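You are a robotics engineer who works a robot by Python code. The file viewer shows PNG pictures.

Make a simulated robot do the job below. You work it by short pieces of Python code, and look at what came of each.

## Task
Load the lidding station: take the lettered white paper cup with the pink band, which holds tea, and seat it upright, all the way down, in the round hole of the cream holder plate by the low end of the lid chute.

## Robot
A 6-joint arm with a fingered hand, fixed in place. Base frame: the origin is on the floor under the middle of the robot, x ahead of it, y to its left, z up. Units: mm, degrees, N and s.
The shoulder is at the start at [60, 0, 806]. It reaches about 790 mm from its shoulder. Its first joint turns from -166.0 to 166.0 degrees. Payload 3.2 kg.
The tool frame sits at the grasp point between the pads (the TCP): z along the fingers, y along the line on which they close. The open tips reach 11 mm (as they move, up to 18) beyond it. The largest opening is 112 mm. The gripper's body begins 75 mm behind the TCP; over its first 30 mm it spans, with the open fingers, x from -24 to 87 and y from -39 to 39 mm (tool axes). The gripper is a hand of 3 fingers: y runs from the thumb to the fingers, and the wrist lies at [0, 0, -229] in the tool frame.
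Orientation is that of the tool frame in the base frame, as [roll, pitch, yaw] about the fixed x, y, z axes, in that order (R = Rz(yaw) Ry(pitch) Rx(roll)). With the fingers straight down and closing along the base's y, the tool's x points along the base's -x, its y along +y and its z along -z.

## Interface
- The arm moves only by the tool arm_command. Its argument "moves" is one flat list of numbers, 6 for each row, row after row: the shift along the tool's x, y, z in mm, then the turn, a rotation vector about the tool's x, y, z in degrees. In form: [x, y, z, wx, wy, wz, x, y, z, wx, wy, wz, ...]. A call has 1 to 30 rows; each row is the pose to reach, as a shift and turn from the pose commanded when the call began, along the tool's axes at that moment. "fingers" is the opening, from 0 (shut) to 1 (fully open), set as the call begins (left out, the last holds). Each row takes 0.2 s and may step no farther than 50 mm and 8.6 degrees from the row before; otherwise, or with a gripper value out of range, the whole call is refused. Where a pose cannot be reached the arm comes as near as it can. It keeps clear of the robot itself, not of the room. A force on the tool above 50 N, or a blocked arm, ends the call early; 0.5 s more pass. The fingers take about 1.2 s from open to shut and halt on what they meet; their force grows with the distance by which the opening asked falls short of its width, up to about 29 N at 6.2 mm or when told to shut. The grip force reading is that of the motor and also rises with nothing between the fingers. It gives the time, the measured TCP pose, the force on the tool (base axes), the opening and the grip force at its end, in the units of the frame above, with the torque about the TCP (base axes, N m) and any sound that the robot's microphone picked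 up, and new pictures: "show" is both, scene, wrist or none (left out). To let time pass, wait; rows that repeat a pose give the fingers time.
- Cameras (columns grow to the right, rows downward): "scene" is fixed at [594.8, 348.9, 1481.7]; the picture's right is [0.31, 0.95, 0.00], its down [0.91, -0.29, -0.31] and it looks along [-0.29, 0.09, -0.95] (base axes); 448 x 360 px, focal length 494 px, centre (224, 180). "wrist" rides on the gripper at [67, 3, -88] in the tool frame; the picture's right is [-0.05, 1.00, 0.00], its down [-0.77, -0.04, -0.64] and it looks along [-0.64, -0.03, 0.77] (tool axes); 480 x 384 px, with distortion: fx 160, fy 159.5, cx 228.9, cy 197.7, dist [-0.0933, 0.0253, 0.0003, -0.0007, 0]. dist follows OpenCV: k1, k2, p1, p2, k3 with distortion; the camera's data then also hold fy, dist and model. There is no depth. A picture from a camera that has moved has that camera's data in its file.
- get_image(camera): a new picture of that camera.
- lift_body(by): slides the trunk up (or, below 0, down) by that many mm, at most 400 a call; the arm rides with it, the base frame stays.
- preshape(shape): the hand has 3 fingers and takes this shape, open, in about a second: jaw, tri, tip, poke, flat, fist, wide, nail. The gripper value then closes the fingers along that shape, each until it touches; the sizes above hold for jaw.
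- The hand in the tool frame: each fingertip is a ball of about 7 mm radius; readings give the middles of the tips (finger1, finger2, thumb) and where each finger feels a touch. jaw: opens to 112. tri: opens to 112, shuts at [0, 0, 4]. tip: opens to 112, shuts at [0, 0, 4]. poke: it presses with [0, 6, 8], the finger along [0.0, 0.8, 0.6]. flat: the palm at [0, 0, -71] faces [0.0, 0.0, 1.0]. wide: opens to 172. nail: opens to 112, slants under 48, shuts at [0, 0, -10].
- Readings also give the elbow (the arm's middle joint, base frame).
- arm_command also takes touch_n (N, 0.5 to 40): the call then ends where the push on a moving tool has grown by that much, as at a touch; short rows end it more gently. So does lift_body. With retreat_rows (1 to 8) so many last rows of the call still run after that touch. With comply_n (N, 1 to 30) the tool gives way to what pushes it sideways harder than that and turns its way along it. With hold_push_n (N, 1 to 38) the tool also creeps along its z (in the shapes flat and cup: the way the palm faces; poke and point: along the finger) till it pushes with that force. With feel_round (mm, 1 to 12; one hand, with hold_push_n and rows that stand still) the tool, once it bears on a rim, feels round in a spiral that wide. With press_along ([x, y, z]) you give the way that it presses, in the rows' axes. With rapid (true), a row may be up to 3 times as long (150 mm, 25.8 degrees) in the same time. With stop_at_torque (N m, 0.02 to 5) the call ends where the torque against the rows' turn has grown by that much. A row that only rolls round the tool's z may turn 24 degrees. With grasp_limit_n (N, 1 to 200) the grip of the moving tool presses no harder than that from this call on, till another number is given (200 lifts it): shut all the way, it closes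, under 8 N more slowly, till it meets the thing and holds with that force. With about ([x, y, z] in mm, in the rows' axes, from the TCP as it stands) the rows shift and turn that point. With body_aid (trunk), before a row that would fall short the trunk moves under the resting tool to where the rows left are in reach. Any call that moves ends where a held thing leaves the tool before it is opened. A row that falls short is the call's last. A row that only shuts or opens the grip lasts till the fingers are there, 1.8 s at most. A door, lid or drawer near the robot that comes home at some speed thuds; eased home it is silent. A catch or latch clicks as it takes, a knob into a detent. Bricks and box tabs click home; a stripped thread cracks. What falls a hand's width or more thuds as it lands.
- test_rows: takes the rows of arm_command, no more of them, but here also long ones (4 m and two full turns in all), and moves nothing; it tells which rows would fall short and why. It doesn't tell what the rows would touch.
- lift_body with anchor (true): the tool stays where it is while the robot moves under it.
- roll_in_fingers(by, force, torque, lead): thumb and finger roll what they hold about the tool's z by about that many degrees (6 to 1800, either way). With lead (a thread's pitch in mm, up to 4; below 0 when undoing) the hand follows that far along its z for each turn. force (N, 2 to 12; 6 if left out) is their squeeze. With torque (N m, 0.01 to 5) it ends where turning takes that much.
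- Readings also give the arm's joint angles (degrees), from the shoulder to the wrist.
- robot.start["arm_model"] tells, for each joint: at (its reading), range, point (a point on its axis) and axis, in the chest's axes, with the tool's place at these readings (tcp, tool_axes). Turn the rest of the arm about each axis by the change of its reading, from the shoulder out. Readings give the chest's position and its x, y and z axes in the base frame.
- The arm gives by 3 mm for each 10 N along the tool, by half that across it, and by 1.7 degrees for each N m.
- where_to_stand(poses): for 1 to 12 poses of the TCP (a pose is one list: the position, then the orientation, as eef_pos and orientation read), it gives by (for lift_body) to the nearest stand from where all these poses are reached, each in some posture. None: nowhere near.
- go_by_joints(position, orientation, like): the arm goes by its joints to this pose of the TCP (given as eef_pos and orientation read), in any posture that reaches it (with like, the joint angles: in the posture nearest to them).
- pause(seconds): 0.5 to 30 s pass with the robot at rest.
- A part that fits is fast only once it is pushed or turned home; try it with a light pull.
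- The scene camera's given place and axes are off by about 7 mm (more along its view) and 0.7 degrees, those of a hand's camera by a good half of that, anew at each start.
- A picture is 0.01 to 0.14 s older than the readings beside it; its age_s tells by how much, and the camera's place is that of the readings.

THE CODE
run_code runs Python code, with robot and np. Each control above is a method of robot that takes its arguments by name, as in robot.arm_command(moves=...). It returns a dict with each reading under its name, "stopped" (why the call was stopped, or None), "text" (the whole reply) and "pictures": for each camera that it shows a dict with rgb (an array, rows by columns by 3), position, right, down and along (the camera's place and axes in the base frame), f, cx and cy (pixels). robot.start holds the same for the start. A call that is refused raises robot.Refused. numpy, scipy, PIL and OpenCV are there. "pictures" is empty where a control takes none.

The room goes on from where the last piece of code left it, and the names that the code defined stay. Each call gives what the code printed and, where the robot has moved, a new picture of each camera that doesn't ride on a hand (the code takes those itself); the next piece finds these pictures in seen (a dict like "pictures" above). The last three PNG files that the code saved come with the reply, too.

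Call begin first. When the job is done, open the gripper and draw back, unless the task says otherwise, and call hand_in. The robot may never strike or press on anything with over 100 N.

Request:
begin()

```text
The code runs in /workdir/runs/start0.
clock: 0.0
eef_pos: [409.0, 222.3, 939.3]
orientation: [179.9, 0.0, 179.9]
wrist_force: [-0.3, -0.6, 0.2]
ft_torque: [0.01, 0.04, 0.01]
grip_width: 112.0
grip_force: 0.0
shape: jaw
fingertips: [[10.4, 62.7, 4.9], [-10.3, 61.6, 5.3], [-0.5, -62.8, 3.9]]
joint angles: [-32.5, 31.0, 0.0, 38.1, -56.9, 144.0, -114.4]
elbow: [212.0, 97.5, 1040.5]
trunk travel left (down, up): [-289.0, 301.0]
chest position: [0.4, -0.7, 805.5]
chest axes: [[1.0, -0.0002, 0.0], [0.0002, 1.0, -0.0001], [0.0, 0.0001, 1.0]]
at 0 s; pictures: scene
```

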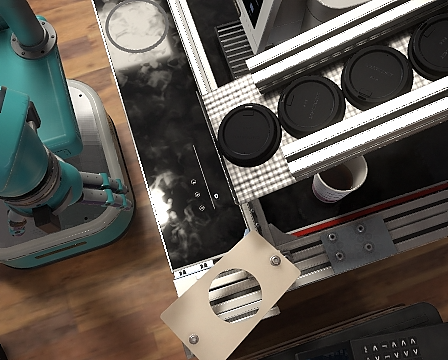

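```python
from PIL import Image
import cv2, json
print({k:v for k,v in robot.start.items() if k not in('pictures','text')})
r=robot.get_image(camera='wrist')
print(r.keys())
def save(p,name,s=2):
    im=Image.fromarray(p['rgb']); im=im.resize((im.width*s,im.height*s),Image.LANCZOS); im.save(name)
pw=r['pictures']['wrist']; print({k:v for k,v in pw.items() if k!='rgb'})
save(pw,'w.png',2)
ps=robot.get_image(camera='scene')['pictures']['scene']; print({k:v for k,v in ps.items() if k!='rgb'})
save(ps,'s.png',3)
```

```text
{'stopped': None, 'clock': 0.0, 'eef_pos': [409.0, 222.3, 939.3], 'orientation': [179.9, 0.0, 179.9], 'wrist_force': [-0.3, -0.6, 0.2], 'ft_torque': [0.01, 0.04, 0.01], 'grip_width': 112.0, 'grip_force': 0.0, 'shape': 'jaw', 'fingertips': [[10.4, 62.7, 4.9], [-10.3, 61.6, 5.3], [-0.5, -62.8, 3.9]], 'joint angles': [-32.5, 31.0, 0.0, 38.1, -56.9, 144.0, -114.4], 'elbow': [212.0, 97.5, 1040.5], 'trunk travel left (down, up)': [-289.0, 301.0], 'chest position': [0.4, -0.7, 805.5], 'chest axes': [[1.0, -0.0002, 0.0], [0.0002, 1.0, -0.0001], [0.0, 0.0001, 1.0]], 'arm_model': {'at': [-32.46, 31.0, 0.0, 38.08, -56.91, 143.97, -114.42], 'range': [[-164.0, 164.0], [-84.0, 118.0], [0.0, 0.0], [2.0, 147.0], [-164.0, 164.0], [-164.0, 164.0], [-172.0, 172.0]], 'point': [[60.0, -0.1, -152.2], [60.0, -0.1, 0.1], [98.6, 24.4, 76.1], [213.1, 97.2, 236.1], [268.8, 132.6, 297.6], [408.8, 221.7, 361.1], [408.8, 221.8, 291.1]], 'axis': [[0.0, 0.0001, -1.0], [-0.5367, 0.8438, 0.0001], [0.0, 0.0, 0.0], [-0.5367, 0.8438, 0.0001], [0.7882, 0.5013, 0.357], [0.359, 0.7887, -0.4991], [0.0002, 0.0013, -1.0]], 'slides': [False, False, False, False, False, False, False], 'tcp': [408.8, 222.0, 132.3], 'tool_axes': [[-1.0, 0.0012, -0.0002], [0.0012, 1.0, 0.0013], [0.0002, 0.0013, -1.0]]}}
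dict_keys(['stopped', 'text', 'taken', 'pictures'])
{'position': array([ 342.4,  226.4, 1026.9]), 'right': array([0.0483, 0.9988, 0.0017]), 'down': array([ 0.7706, -0.0384,  0.6362]), 'along': array([ 0.6355, -0.0295, -0.7715]), 'f': 160.0, 'cx': 228.9, 'cy': 197.7, 'fy': 159.5, 'dist': array([-0.0933,  0.0253,  0.0003, -0.0007,  0.    ]), 'model': 'radial', 'age_s': 0.036}
{'position': array([ 594.8,  348.9, 1481.7]), 'right': array([0.3079, 0.9514, 0.    ]), 'down': array([ 0.9055, -0.293 , -0.3068]), 'along': array([-0.2919,  0.0945, -0.9518]), 'f': 494.5, 'cx': 224.0, 'cy': 180.0, 'age_s': 0.049}
at 0 s; pictures: w.png, s.png
```

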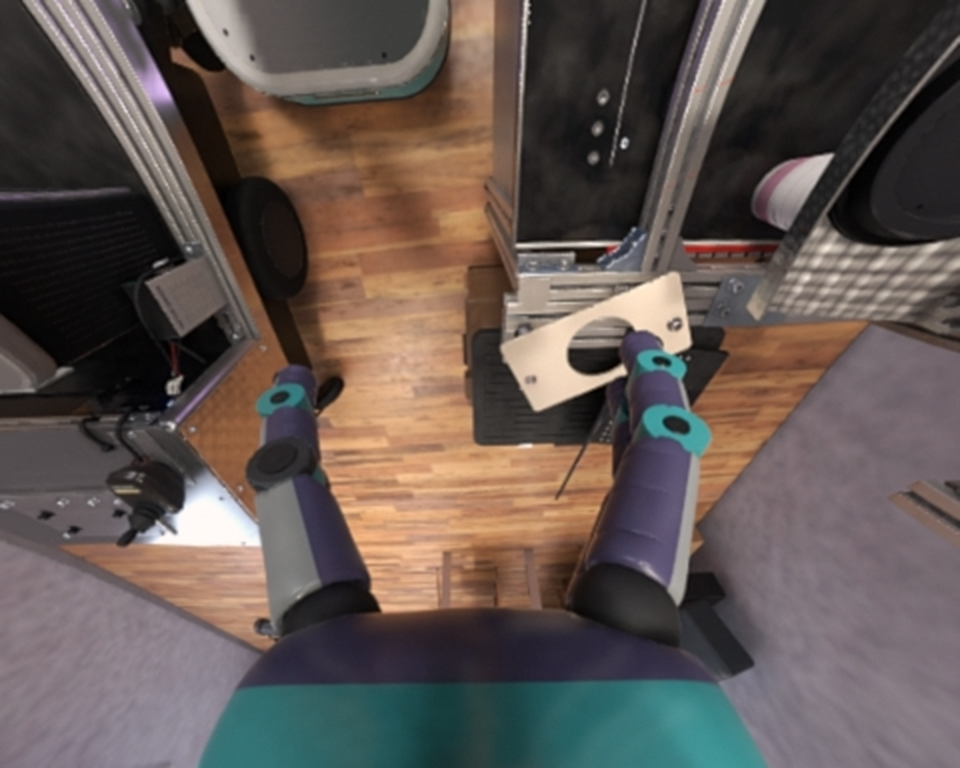

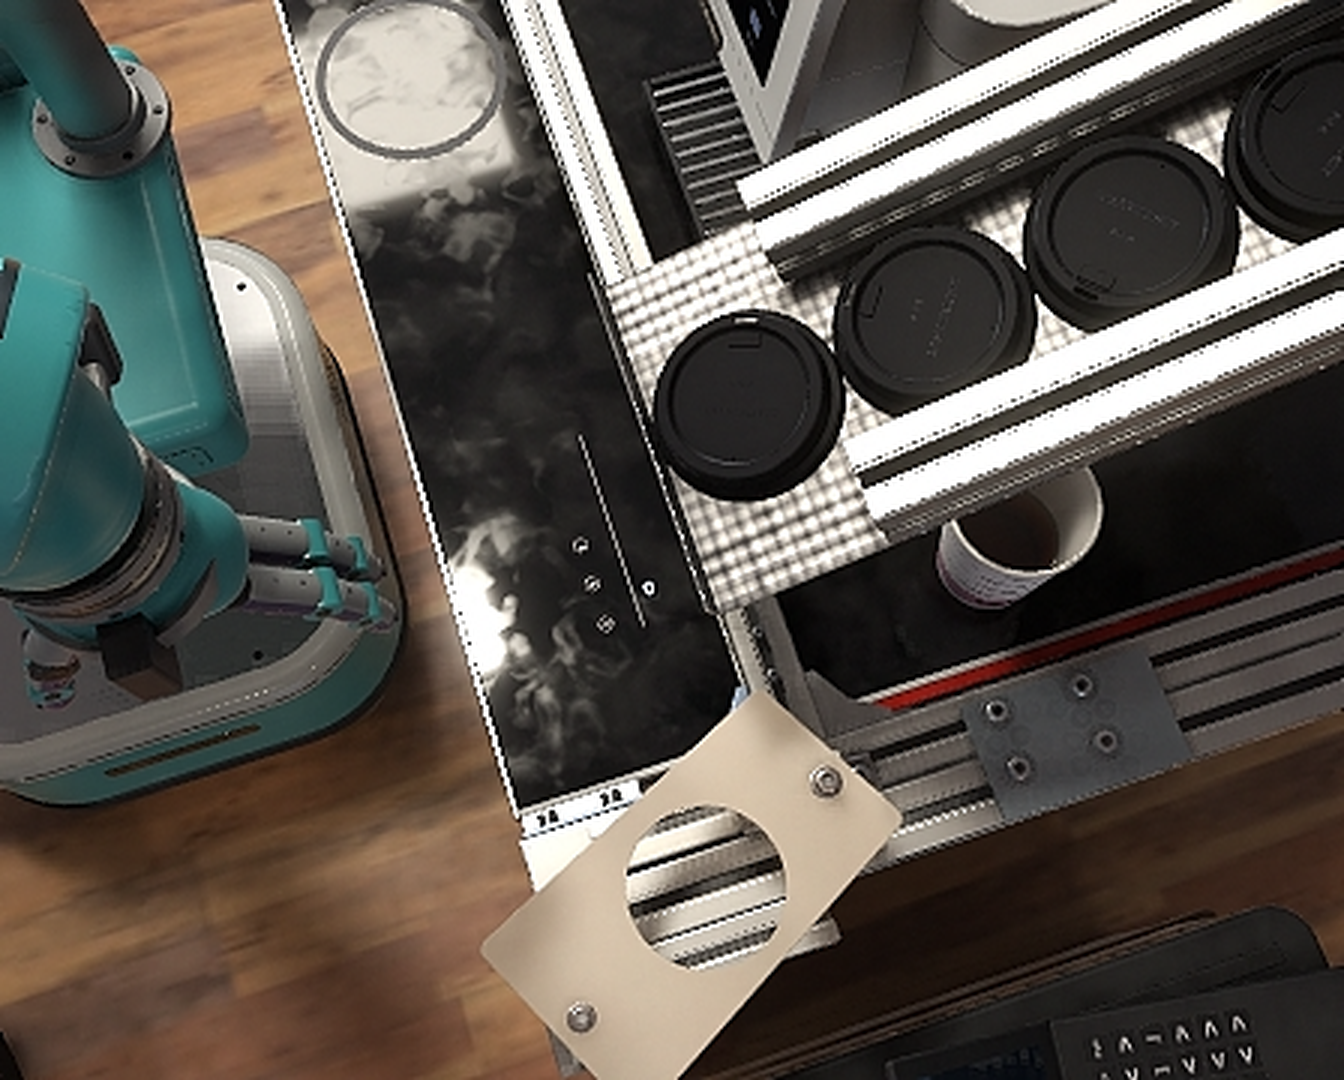

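```python
from scipy.spatial.transform import Rotation as Rot
np.set_printoptions(precision=1,suppress=True)
def ray(p,u,v):
    if 'dist' in p:
        K=np.array([[p['f'],0,p['cx']],[0,p['fy'],p['cy']],[0,0,1]])
        xy=cv2.undistortPointsIter(np.array([[[u,v]]],float),K,np.array(p['dist']),None,None,(3,100,1e-9))[0,0]
    else: xy=np.array([(u-p['cx'])/p['f'],(v-p['cy'])/p['f']])
    d=xy[0]*np.array(p['right'])+xy[1]*np.array(p['down'])+np.array(p['along'])
    return np.array(p['position'],float),d/np.linalg.norm(d)
def proj(p,X):
    X=np.atleast_2d(X)-p['position']
    c=np.stack([X@p['right'],X@p['down'],X@p['along']],1)
    x=c[:,0]/c[:,2];y=c[:,1]/c[:,2]
    if 'dist' in p:
        k1,k2,p1,p2,k3=p['dist'];r2=x*x+y*y;k=1+k1*r2+k2*r2*r2+k3*r2**3
        xd=x*k+2*p1*x*y+p2*(r2+2*x*x);yd=y*k+p1*(r2+2*y*y)+2*p2*x*y
        return np.stack([p['f']*xd+p['cx'],p['fy']*yd+p['cy']],1)
    return np.stack([p['f']*x+p['cx'],p['f']*y+p['cy']],1)
def tri(*obs):
    A=np.zeros((3,3));b=np.zeros(3);rs=[]
    for p,u,v in obs:
        o,d=ray(p,u,v);M=np.eye(3)-np.outer(d,d);A+=M;b+=M@o;rs.append((o,M))
    X=np.linalg.solve(A,b)
    return X,np.array([np.linalg.norm(M@(X-o)) for o,M in rs])
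def onz(p,u,v,z):
    o,d=ray(p,u,v);return o+d*(z-o[2])/d[2]
def S(u,v,s=3): return (ps,(u+.5)/s-.5,(v+.5)/s-.5)
def W(p,u,v,s=2): return (p,(u+.5)/s-.5,(v+.5)/s-.5)
pw0=pw
print('bolt R',tri(S(825,781),W(pw,675,324)))
print('bolt L',tri(S(581,1018),W(pw,531,380)))
print('corner',tri(S(760,688),W(pw,679,271)))
print('corner',tri(S(481,948),W(pw,501,349)))
print('corner',tri(S(903,820),W(pw,692,345)))
print('chute corner',tri(S(715,612),W(pw,752,316)))
print('btn',tri(S(605,624),W(pw,593,158)))
print('btn',tri(S(580,545),W(pw,603,97)))
print('btn',tri(S(649,588),W(pw,625,144)))
print('cup base',tri(S(975,575),W(pw,780,195)))
def crop(p,box,name,s=6):
    im=Image.fromarray(p['rgb']).crop(box); im=im.resize((im.width*s,im.height*s),Image.BICUBIC); im.save(name)
crop(ps,(260,120,420,260),'c1.png')
crop(pw,(320,20,480,180),'c2.png')
```

```text
bolt R (array([507.6, 459.6, 715.1]), array([0., 0.]))
bolt L (array([580.4, 305.4, 712.2]), array([0.5, 0.5]))
corner (array([450. , 444.4, 711.3]), array([0.5, 0.5]))
corner (array([533.3, 267.1, 713.6]), array([1., 1.]))
corner (array([537.7, 492.2, 712.6]), array([1.2, 1.2]))
chute corner (array([436.2, 419.7, 839.9]), array([0.9, 0.9]))
btn (array([358.3, 381.2, 586.1]), array([0.6, 0.6]))
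btn (array([304.1, 381.3, 586.9]), array([0.7, 0.7]))
btn (array([345.4, 414.1, 589.3]), array([0.6, 0.6]))
cup base (array([400.3, 609.1, 602.7]), array([3.8, 3.8]))
at 0 s; pictures: c1.png, c2.png
```

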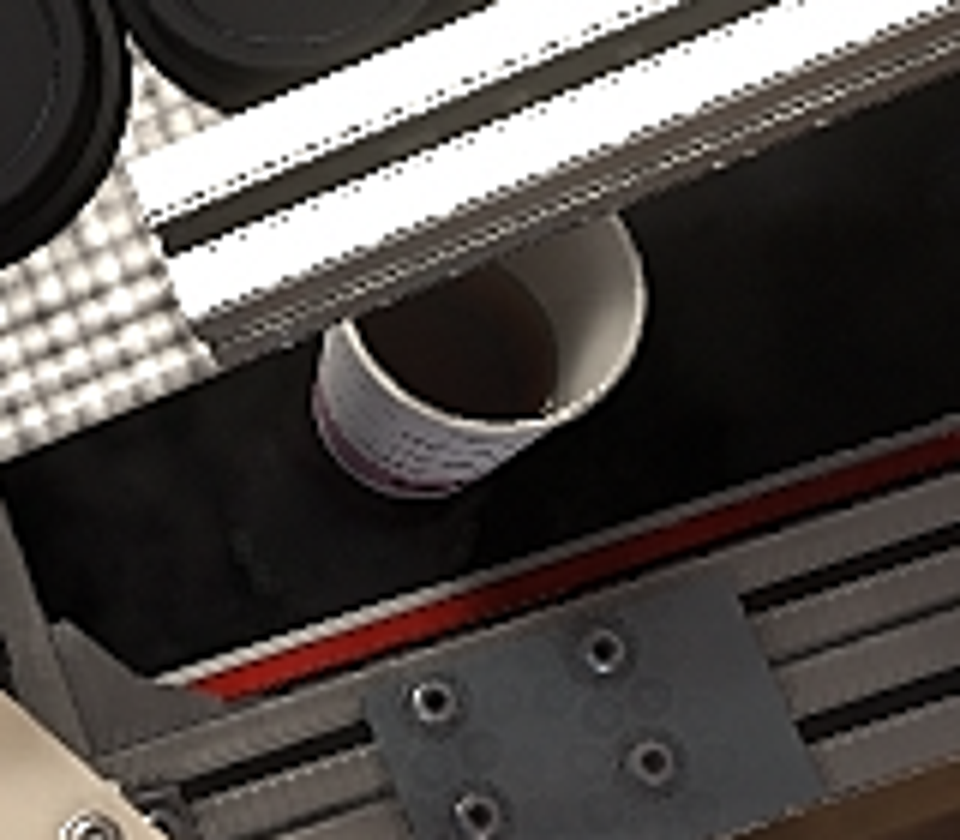

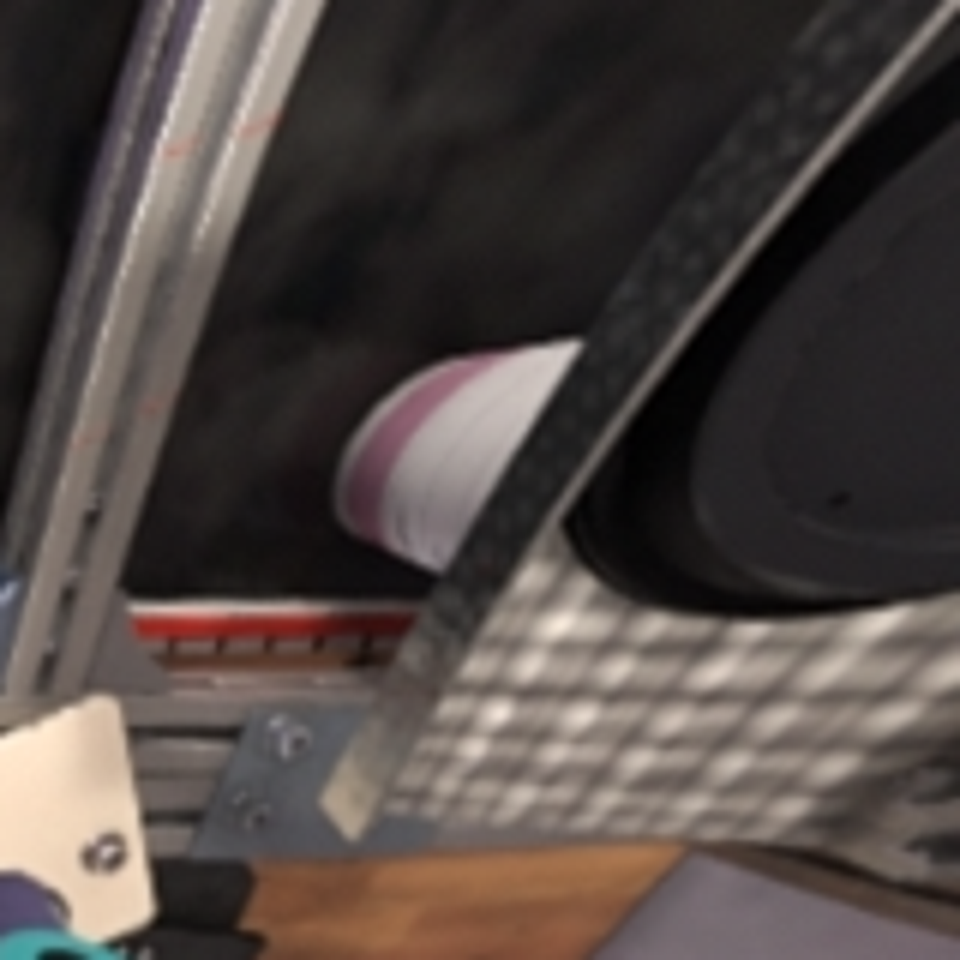

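```python
state={'r':robot.start}
def Rof(o): return Rot.from_euler('xyz',o,degrees=True).as_matrix()
def eul(R): return Rot.from_matrix(R).as_euler('xyz',degrees=True)
cmd={'p':np.array(robot.start['eef_pos'],float),'R':Rof(robot.start['orientation'])}
def frame(z,xhint):
    z=np.array(z,float);z/=np.linalg.norm(z);x=np.array(xhint,float);x=x-z*(x@z);x/=np.linalg.norm(x)
    return np.stack([x,np.cross(z,x),z],1)
def side(az,tilt,up=True):
    a,t=np.radians(az),np.radians(tilt)
    z=[np.cos(a)*np.cos(t),np.sin(a)*np.cos(t),-np.sin(t)]
    x=np.array([np.cos(a)*np.sin(t),np.sin(a)*np.sin(t),np.cos(t)])
    return frame(z,x if up else -x)
def rows_to(p,R,step=30,ang=6,p0=None,R0=None,nmin=1,smooth=False):
    p0=cmd['p'] if p0 is None else p0; R0=cmd['R'] if R0 is None else R0
    d=R0.T@(np.array(p,float)-p0); w=Rot.from_matrix(R0.T@R).as_rotvec(degrees=True)
    k=1.57 if smooth else 1
    n=max(nmin,int(np.ceil(max(k*np.linalg.norm(d)/step,k*np.linalg.norm(w)/ang))))
    ts=np.arange(1,n+1)/n
    if smooth: ts=(1-np.cos(np.pi*ts))/2
    return [np.r_[d*t,w*t] for t in ts]
def flat(rows): return [float(x) for r in rows for x in r]
def show(r):
    print({k:r.get(k) for k in ('stopped','clock','eef_pos','orientation','wrist_force','ft_torque','grip_width','grip_force','joint angles','elbow','trunk travel left (down, up)')})
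def test(p,R,**k):
    t=robot.test_rows(moves=flat(rows_to(p,R,step=100,ang=15,**k))); print(t['text'])
R1=side(90,60)
print(eul(R1))
test([409,222,939],R1)
R2=side(90,30)
test([409,222,939],R2)
R3=side(90,0)
test([409,222,939],R3)
test([409,222,939],side(90,60,False))
```

```text
[180. -30.  90.]
every row is in reach
fingertips at the last pose, as now bent (base frame): [[471.0, 233.0, 939.0], [471.0, 216.0, 929.0], [346.0, 224.0, 935.0]]
every row is in reach
fingertips at the last pose, as now bent (base frame): [[471.0, 231.0, 944.0], [471.0, 221.0, 927.0], [346.0, 225.0, 936.0]]
every row is in reach
fingertips at the last pose, as now bent (base frame): [[471.0, 227.0, 948.0], [471.0, 227.0, 928.0], [346.0, 226.0, 938.0]]
would fall short: row 6, 7 (row 6: joint 6 at its end (1 is at the shoulder); short by 1.0 mm and 4.0 degrees; another posture of the arm reaches the last pose; with body_aid the robot looks for a place from which the rows are in reach)
fingertips at the last pose, as now bent (base frame): [[347.0, 216.0, 929.0], [347.0, 233.0, 939.0], [472.0, 224.0, 935.0]]
at 0 s; pictures: scene
```

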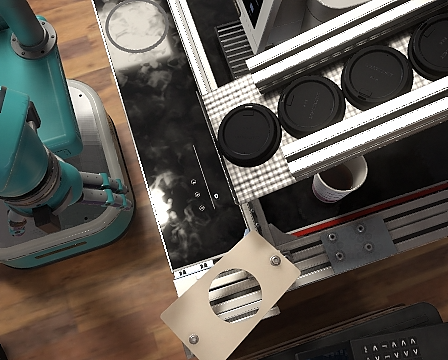

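```python
pics={}
def go(p,R=None,step=30,ang=6,smooth=False,nmin=1,hold=1,**k):
    R=cmd['R'] if R is None else R
    p=np.array(p,float)
    P0,R0=cmd['p'].copy(),cmd['R'].copy()
    rows=rows_to(p,R,step,ang,nmin=nmin,smooth=smooth)
    poses=[(P0+R0@r[:3],R0@Rot.from_rotvec(r[3:],degrees=True).as_matrix()) for r in rows]
    poses+= [poses[-1]]*hold
    return run_poses(poses,**k)
def run_poses(poses,**k):
    for i in range(0,len(poses),30):
        ch=poses[i:i+30]
        P0,R0=cmd['p'],cmd['R']
        rows=[np.r_[R0.T@(p-P0),Rot.from_matrix(R0.T@R).as_rotvec(degrees=True)] for p,R in ch]
        r=robot.arm_command(moves=flat(rows),**k)
        state['r']=r
        cmd['p'],cmd['R']=ch[-1][0].copy(),ch[-1][1].copy()
        if r['stopped']:
            print('STOPPED',r['stopped']); sync(r); break
    e=np.array(r['eef_pos'])-cmd['p']; ea=Rot.from_matrix(cmd['R'].T@Rof(r['orientation'])).as_rotvec(degrees=True)
    print('pos',r['eef_pos'],'ori',r['orientation'],'err',e,ea,'F',r['wrist_force'],'T',r['ft_torque'],'w',r['grip_width'],'gf',r['grip_force'],'J',r['joint angles'],'elbow',r['elbow'])
    return r
def sync(r):
    cmd['p']=np.array(r['eef_pos'],float);cmd['R']=Rof(r['orientation'])
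def wp(name,s=2):
    p=robot.get_image(camera='wrist')['pictures']['wrist'];pics[name]=p;save(p,name+'.png',s);return p
r=go([409,222,939],side(90,50))
wp('a1')
r=go([409,222,939],side(90,10))
wp('a2')
```

```text
pos [409.8, 221.8, 937.4] ori [179.9, -39.8, 90.1] err [ 0.8 -0.2 -1.6] [-0.  -0.2 -0.1] F [0.2, -0.1, 0.4] T [0.01, 0.0, 0.0] w 112.0 gf 0.1 J [-12.2, 12.2, 0.0, 79.8, 10.0, 96.9, -21.4] elbow [152.5, 21.1, 1088.4]
pos [409.9, 220.8, 938.8] ori [179.9, -80.0, 89.8] err [ 0.9 -1.2 -0.2] [-0.3 -0.   0. ] F [-0.5, 0.6, -0.2] T [0.04, 0.01, 0.01] w 112.0 gf 0.1 J [0.6, 14.7, 0.0, 106.3, 49.0, 102.9, -62.8] elbow [168.0, -2.6, 1086.4]
at 6 s; pictures: scene, a1.png, a2.png
```

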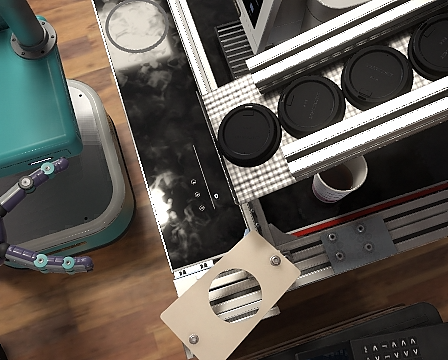

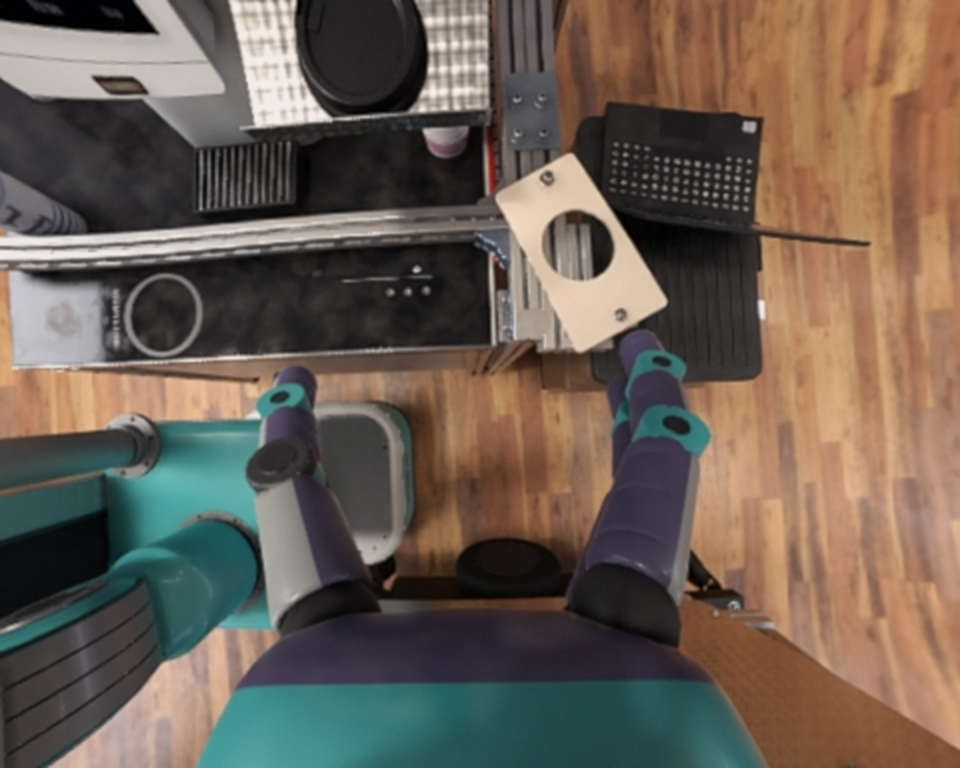

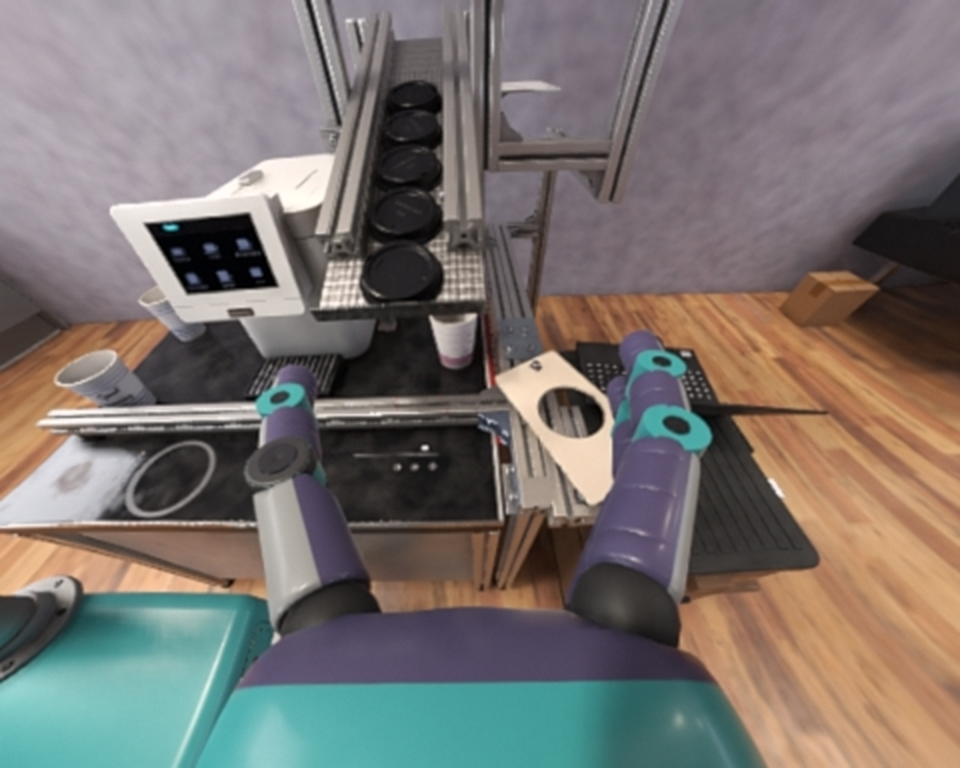

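```python
r=go([409,222,939],side(90,90))
wp('a3')
r=go([409,122,939],side(90,90))
wp('a4')
```

```text
pos [408.1, 222.4, 938.7] ori [179.9, 0.0, 89.8] err [-0.9  0.4 -0.3] [-0.1 -0.   0.2] F [-0.4, 0.2, -0.3] T [0.0, 0.0, 0.0] w 112.0 gf 0.0 J [-32.6, 31.0, 0.0, 38.2, -56.8, 143.7, -24.1] elbow [213.6, 99.5, 1042.5]
pos [408.7, 122.1, 935.7] ori [-180.0, -0.1, 89.8] err [-0.3  0.1 -3.3] [-0.   0.1  0.2] F [-0.2, 0.0, -0.4] T [-0.04, -0.04, -0.03] w 112.0 gf 0.1 J [-19.2, 17.5, 0.0, 60.7, -45.1, 127.2, -25.9] elbow [175.3, 41.3, 1078.8]
at 10 s; pictures: scene, a3.png, a4.png
```

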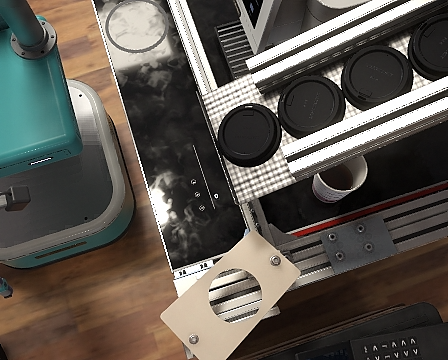

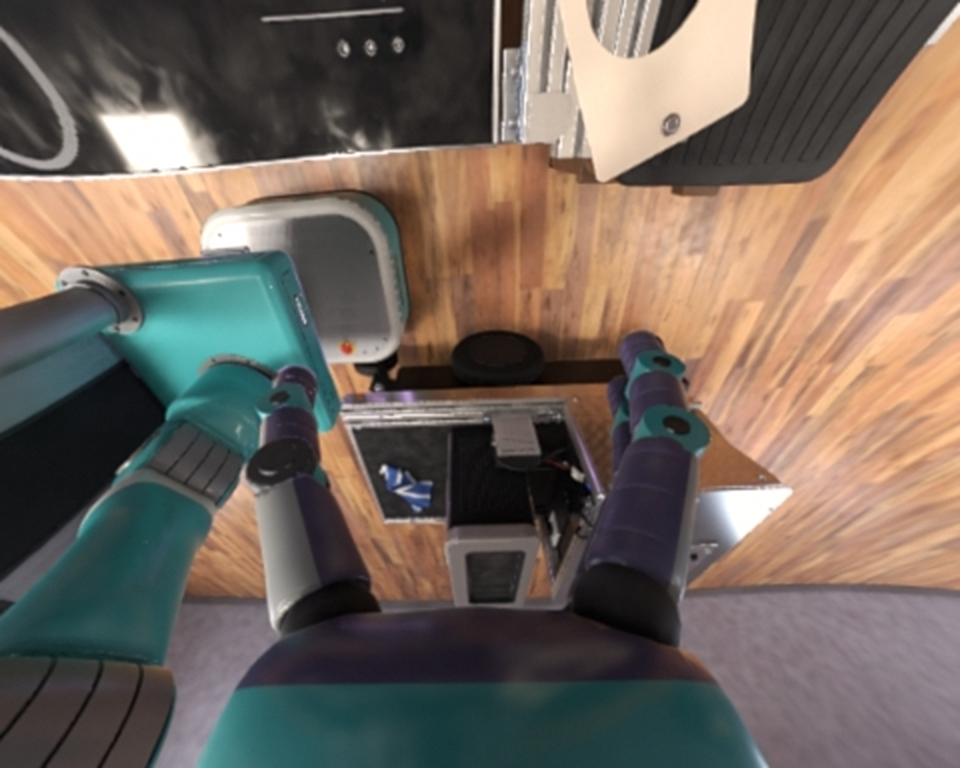

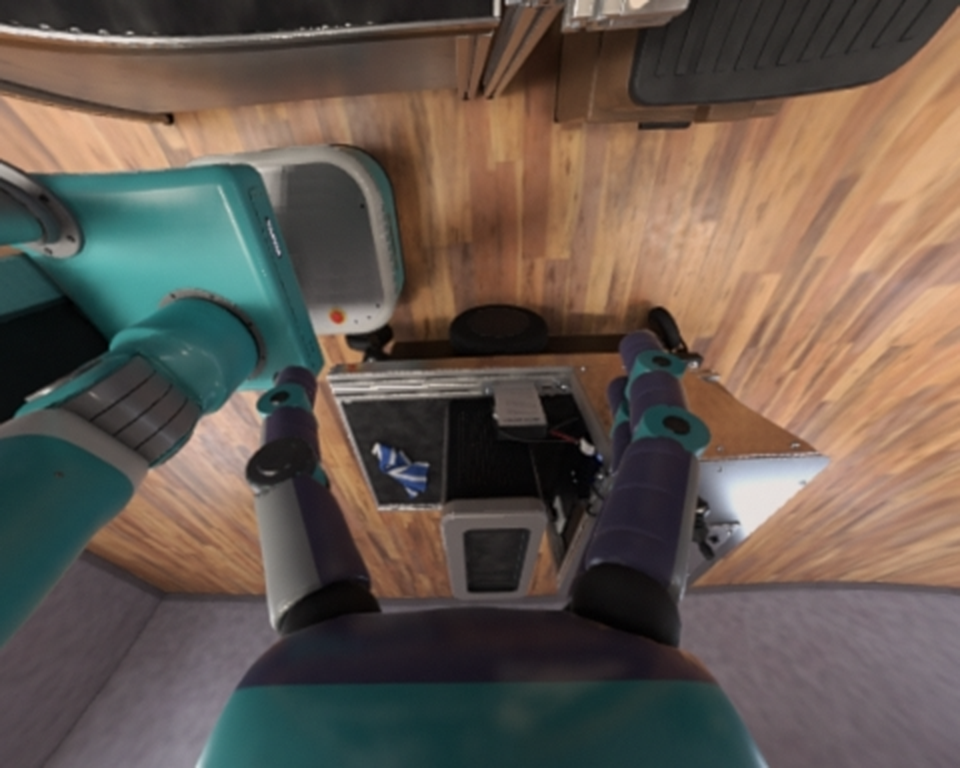

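```python
a1,a2,a3,a4=[pics[k] for k in('a1','a2','a3','a4')]
print('cart corner',tri(W(a3,791,490),W(a4,829,460),W(pw0,258,543)))
print('cart corner2',tri(W(a3,342,400),W(a4,328,372)))
print('cart box',tri(W(a3,447,527),W(a4,443,503)))
print('bolt R',tri(S(825,781),W(pw0,675,324),W(a1,547,178),W(a2,535,366)))
print('bolt L',tri(S(581,1018),W(pw0,531,380),W(a1,621,315),W(a3,672,124)))
print('chute L',tri(W(a1,243,129),W(a2,309,311)))
print('chute R',tri(W(a1,490,111),W(a2,485,304),S(715,612)))
print('cup base front',tri(W(a1,447,158),W(a2,455,369)))
print('rail end',tri(W(a1,475,206),W(a2,475,397)))
r=go([409,222,939],side(90,10))
r=go([380,290,800],side(90,10))
wp('a5')
```

```text
cart corner (array([1103.5, -307.5,  666.6]), array([ 2.3, 10.5, 12.8]))
cart corner2 (array([  73.2, -240.1,  382. ]), array([3.3, 3.3]))
cart box (array([ 358.5, -340.9,  691.2]), array([0.3, 0.3]))
bolt R (array([508.4, 459.2, 712.3]), array([1.3, 2. , 2.5, 0.4]))
bolt L (array([580.8, 303.1, 711.5]), array([2.8, 2. , 2.4, 2.6]))
chute L (array([262.5, 412.2, 847.5]), array([0.5, 0.5]))
chute R (array([435.6, 420. , 838.9]), array([1. , 0.5, 0.5]))
cup base front (array([394.4, 581.9, 590.5]), array([1.2, 1.2]))
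rail end (array([429.7, 477.3, 629.7]), array([2.9, 2.9]))
pos [409.6, 222.4, 937.9] ori [179.9, -80.0, 90.0] err [ 0.6  0.4 -1.1] [-0.1 -0.  -0. ] F [-0.1, 0.9, -0.7] T [0.03, -0.01, 0.0] w 112.0 gf 0.1 J [0.5, 14.6, 0.0, 106.5, 49.2, 102.8, -62.9] elbow [165.3, -1.3, 1082.3]
pos [378.5, 289.9, 798.0] ori [179.7, -80.0, 90.2] err [-1.5 -0.1 -2. ] [-0.1  0.  -0. ] F [-0.6, -0.9, 0.0] T [0.02, 0.0, 0.0] w 112.0 gf 0.1 J [-11.6, 28.3, 0.0, 122.9, 68.7, 90.1, -87.4] elbow [227.0, 32.9, 1052.3]
at 15 s; pictures: scene, a5.png
```

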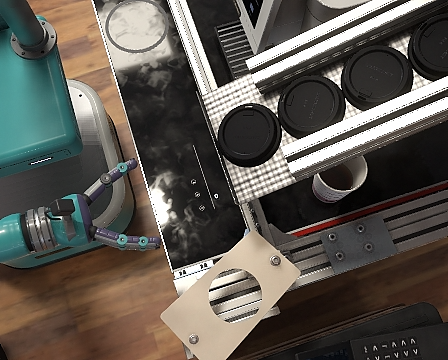

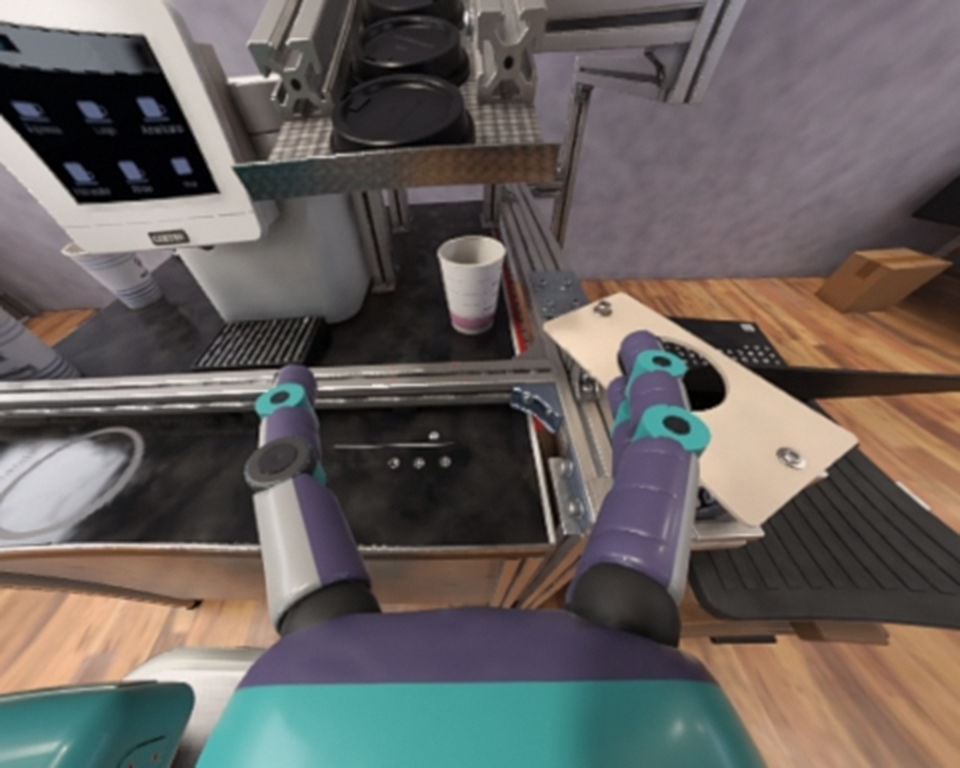

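```python
r=go([350,350,730],side(90,0))
a6=wp('a6')
r=go([300,380,720],side(90,0))
a7=wp('a7')
a5=pics['a5']
```

```text
pos [349.7, 348.0, 729.8] ori [-162.2, -89.7, 72.3] err [-0.3 -2.  -0.2] [ 0.1 -0.3  0.1] F [0.1, 0.6, -0.2] T [0.0, 0.01, 0.0] w 112.0 gf 0.1 J [-22.3, 46.8, 0.0, 124.0, 79.2, 104.2, -114.1] elbow [282.9, 90.5, 985.5]
pos [300.1, 378.9, 719.9] ori [-163.9, -89.8, 73.8] err [ 0.1 -1.1 -0.1] [-0.1 -0.2  0.1] F [0.2, 0.0, -0.4] T [0.01, -0.01, -0.02] w 112.0 gf 0.1 J [-32.0, 47.6, 0.0, 130.6, 87.6, 107.7, -122.8] elbow [264.1, 128.8, 979.4]
at 17 s; pictures: scene, a6.png, a7.png
```

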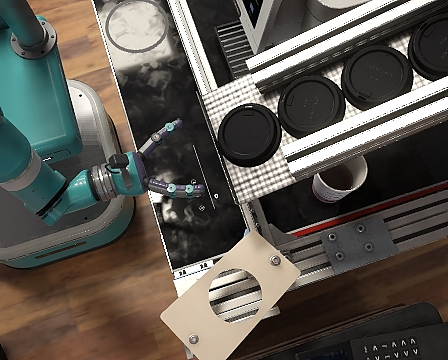

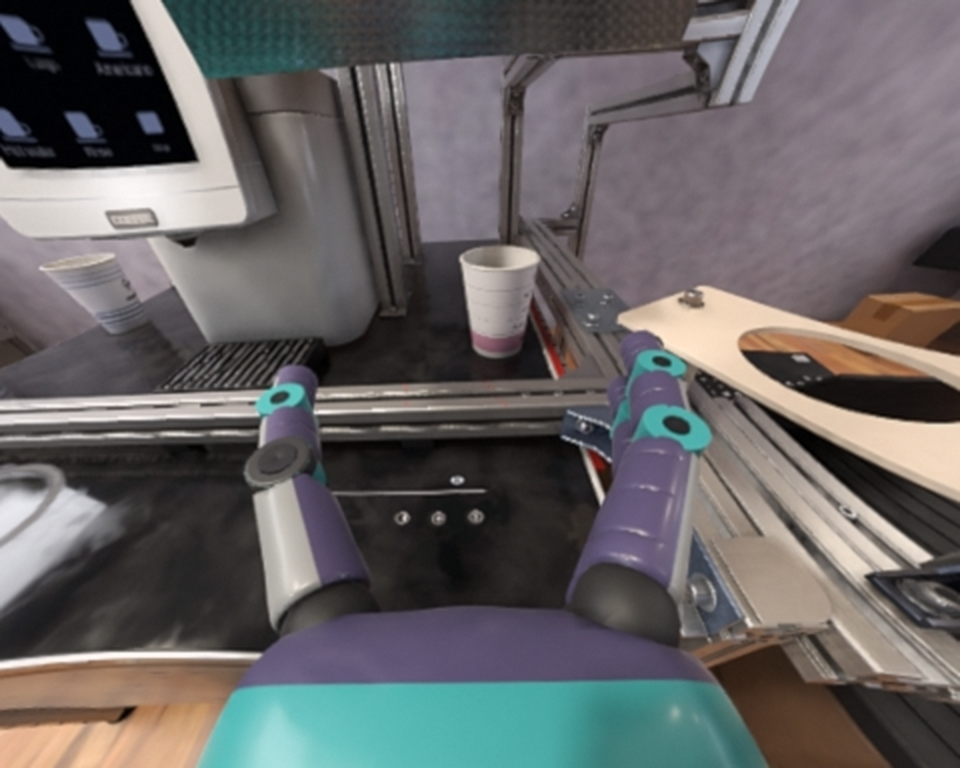

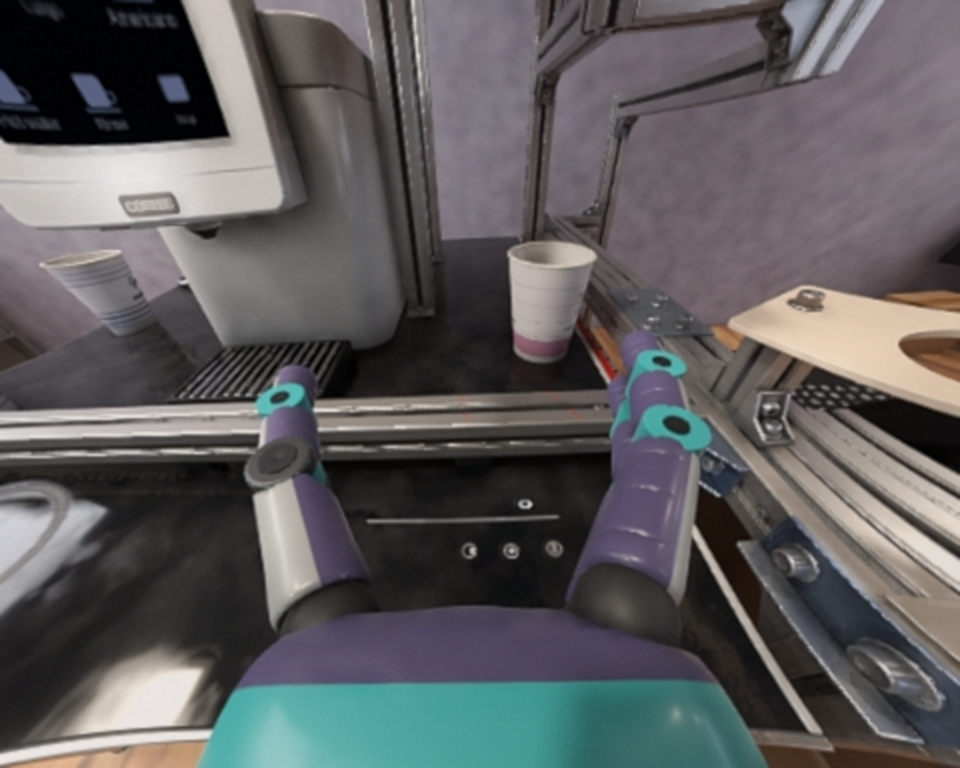

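```python
crop(a5,(200,100,280,180),'c1.png',10)
crop(a6,(210,110,290,190),'c2.png',10)
crop(a7,(235,110,315,190),'c3.png',10)
```

```text
at 17 s; pictures: c1.png, c2.png, c3.png
```

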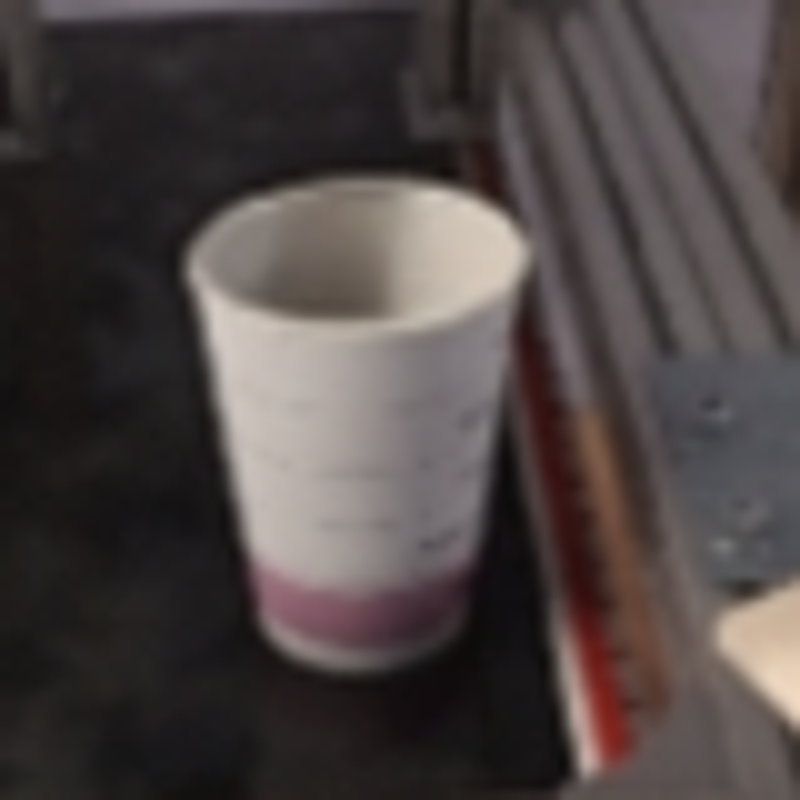

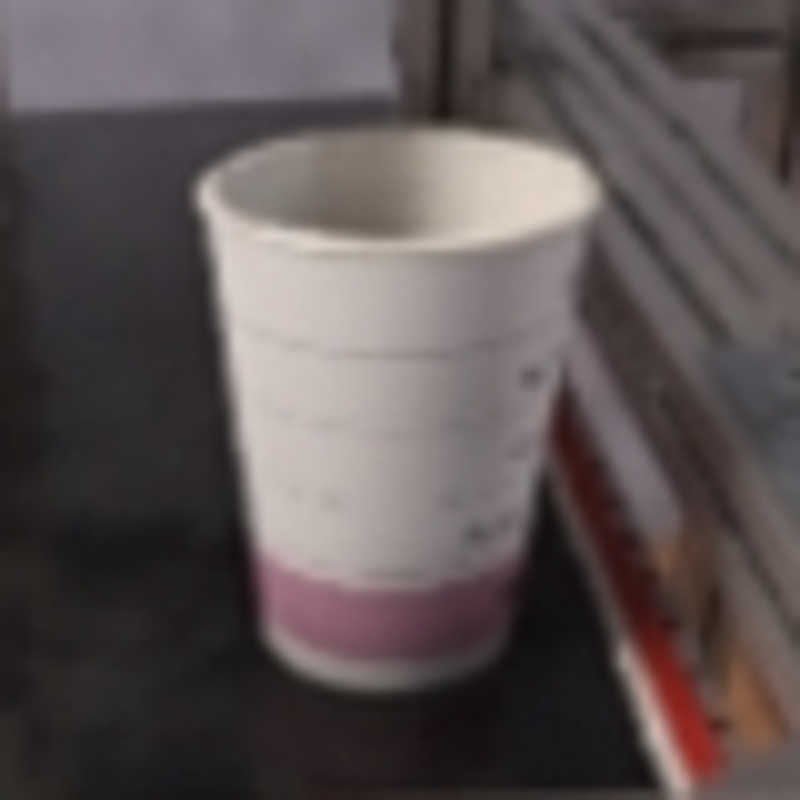

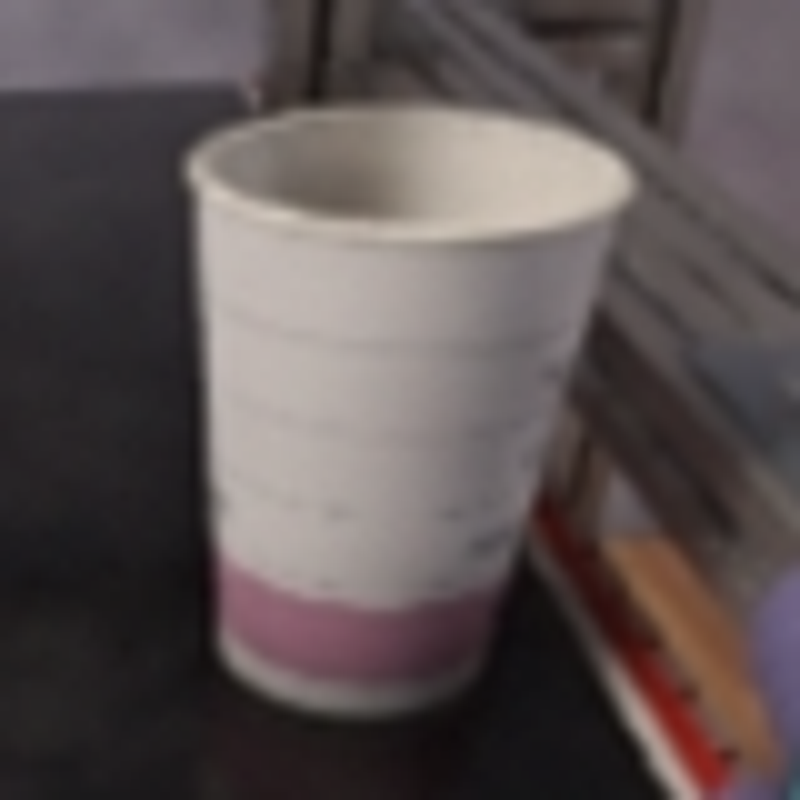

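```python
from scipy.optimize import least_squares
def C(p,box,s,pts): return [(p,box[0]+(u+.5)/s-.5,box[1]+(v+.5)/s-.5) for u,v in pts]
def circ(c,r,n=720):
    t=np.linspace(0,2*np.pi,n,endpoint=False); return np.stack([c[0]+r*np.cos(t),c[1]+r*np.sin(t),np.full(n,c[2])],1)
def fitcirc(obs,x0,fixz=None):
    rays=[ray(*o) for o in obs]
    def res(x):
        z=x[2] if fixz is None else fixz
        out=[]
        for (p,u,v) in obs:
            q=proj(p,circ([x[0],x[1],z],x[3],3000)); d=np.linalg.norm(q-[u,v],axis=1).min()
            P=onz(p,u,v,z); out.append(d*np.sign(np.hypot(P[0]-x[0],P[1]-x[1])-x[3]))
        return np.array(out)
    s=least_squares(res,x0,diff_step=1e-3); return s.x,s.fun
rim=C(a5,(200,100),10,[(187,268),(360,177),(531,255),(360,338),(250,313),(470,312),(260,195),(460,192)])+\
 C(a6,(210,110),10,[(195,195),(400,127),(603,192),(400,254),(280,240),(530,238),(280,143),(520,143)])+\
 C(a7,(235,110),10,[(186,172),(400,104),(637,183),(420,243),(280,225),(560,228),(270,118),(540,124)])
rims=C(ps,(260,120),6,[(648,295),(620,220),(620,365),(560,415),(490,432),(400,405),(345,340)])
print('rim',fitcirc(rim,[395,610,700,42]))
print('rim+s',fitcirc(rim+rims,[395,610,700,42]))
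base=C(a5,(200,100),10,[(360,676),(280,650),(440,655)])+C(a6,(210,110),10,[(385,695),(285,668),(490,668)])+C(a7,(235,110),10,[(355,718),(240,680),(470,685)])+C(ps,(260,120),6,[(410,499),(340,465),(315,410)])+C(pw0,(320,20),6,[(333,490),(360,425),(420,372)])
print('base',fitcirc(base,[395,610,588,28]))
print('chute bottom L',tri(W(a5,253,199),W(a6,208,79)))
print('chute bottom R',tri(W(a5,556,183),W(a6,683,47)))
print('plate corner',tri(W(a5,543,325),W(a6,617,319),W(a7,728,323),W(a1,495,195),S(760,688)))
print('plate corner2',tri(W(a5,622,291),W(a6,706,285),W(a1,571,152),S(903,820)))
print('bolt',tri(W(a5,603,308),W(a6,691,297),W(a7,806,298),W(a1,547,178),S(825,781)))
print('grey plate near corner',tri(W(a5,532,274),W(a6,563,290),W(a7,610,289)))
print('rail red mark',tri(W(a6,410,387),W(a7,464,402)))
print('drip tray',tri(W(a5,325,317),W(a6,322,339),W(a7,350,342)))
print('machine screen corner',tri(W(a5,262,236),W(a6,246,224),W(a7,278,210)))
print('post foot',tri(W(a5,393,291),W(a6,406,315),W(a7,434,315)))
```

```text
rim (array([394.8, 629.9, 692.1,  45.5]), array([-0.2,  0.1, -0. ,  0.7, -0.5,  0.1, -0.1, -0.2, -0. ,  0.8, -0.3,
       -0.2, -0.6, -0.4,  0.5,  0.3, -0.2,  0.3, -0.1,  0.9,  0.7,  0.4,
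       -0.2,  0. ]))
rim+s (array([392.6, 621.2, 694.9,  43.8]), array([-0.8,  0.6,  1. ,  0.4, -1. ,  0.2,  0.2,  0.6, -0.4,  0.8,  0.5,
        0.1, -0.4,  0. ,  0.3,  0.4,  0.2,  0.2,  0.1,  1.2,  1.1,  0.7,
       -0.3, -0.1,  0.8,  0. , -0.9, -1.3, -0.6,  0.1, -0. ]))
base (array([394.1, 623.2, 580.9,  30.5]), array([ 0.5,  0.3,  0.7, -0.2,  0.2,  0.1,  0.2,  0.5,  0. , -0.1,  0.3,
        0.5, -0.9, -1. , -0.7]))
chute bottom L (array([258.5, 427.5, 825.5]), array([0.6, 0.6]))
chute bottom R (array([438.1, 425.1, 824.2]), array([0.9, 0.9]))
plate corner (array([450.6, 444.4, 705.6]), array([1.2, 0.6, 1. , 1.9, 1.3]))
plate corner2 (array([538.7, 491.4, 708.7]), array([0.3, 0.7, 1.5, 0.7]))
bolt (array([507.7, 460.1, 711.6]), array([1.1, 2. , 2.1, 3.2, 0.5]))
grey plate near corner (array([486.5, 670.7, 633.8]), array([3.3, 2. , 1.3]))
rail red mark (array([302.4, 483.4, 624.4]), array([2.5, 2.5]))
drip tray (array([166.2, 627.2, 600.3]), array([1.1, 1.3, 1.2]))
machine screen corner (array([168.5, 559.3, 755.1]), array([2.1, 0.8, 1.4]))
post foot (array([262.6, 710.8, 589.1]), array([1.3, 2.3, 1. ]))
at 17 s; pictures: none, as the robot has not moved
```

```python
r=go([330,290,780],side(80,10))
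r=go([420,280,830],side(40,30))
b1=wp('b1')
r=go([520,340,800],side(25,45))
b2=wp('b2')
```

```text
pos [329.4, 287.0, 777.7] ori [-179.7, -80.0, 79.8] err [-0.6 -3.  -2.3] [0.1 0.  0. ] F [-0.3, 0.1, -0.2] T [0.02, 0.0, -0.02] w 112.0 gf 0.2 J [-16.0, 23.4, 0.0, 143.9, 87.1, 89.1, -104.3] elbow [203.5, 39.9, 1060.5]
pos [419.6, 279.5, 829.1] ori [-179.9, -60.0, 40.0] err [-0.4 -0.5 -0.9] [ 0.1 -0.   0. ] F [0.3, 0.4, 0.9] T [-0.05, -0.02, -0.01] w 112.0 gf 0.1 J [-36.1, 2.4, 0.0, 131.5, 161.3, 16.6, -82.0] elbow [98.2, 25.5, 1100.3]
pos [430.7, 284.1, 825.0] ori [-179.2, -58.6, 38.6] err [-89.3 -55.9  25. ] [11.5 13.5 -8.5] F [-1.2, -0.3, -0.3] T [-0.01, 0.02, 0.01] w 112.0 gf 0.2 J [-36.3, 4.6, 0.0, 128.3, 163.7, 13.7, -82.0] elbow [107.6, 33.8, 1097.6]
at 21 s; pictures: scene, b1.png, b2.png
```

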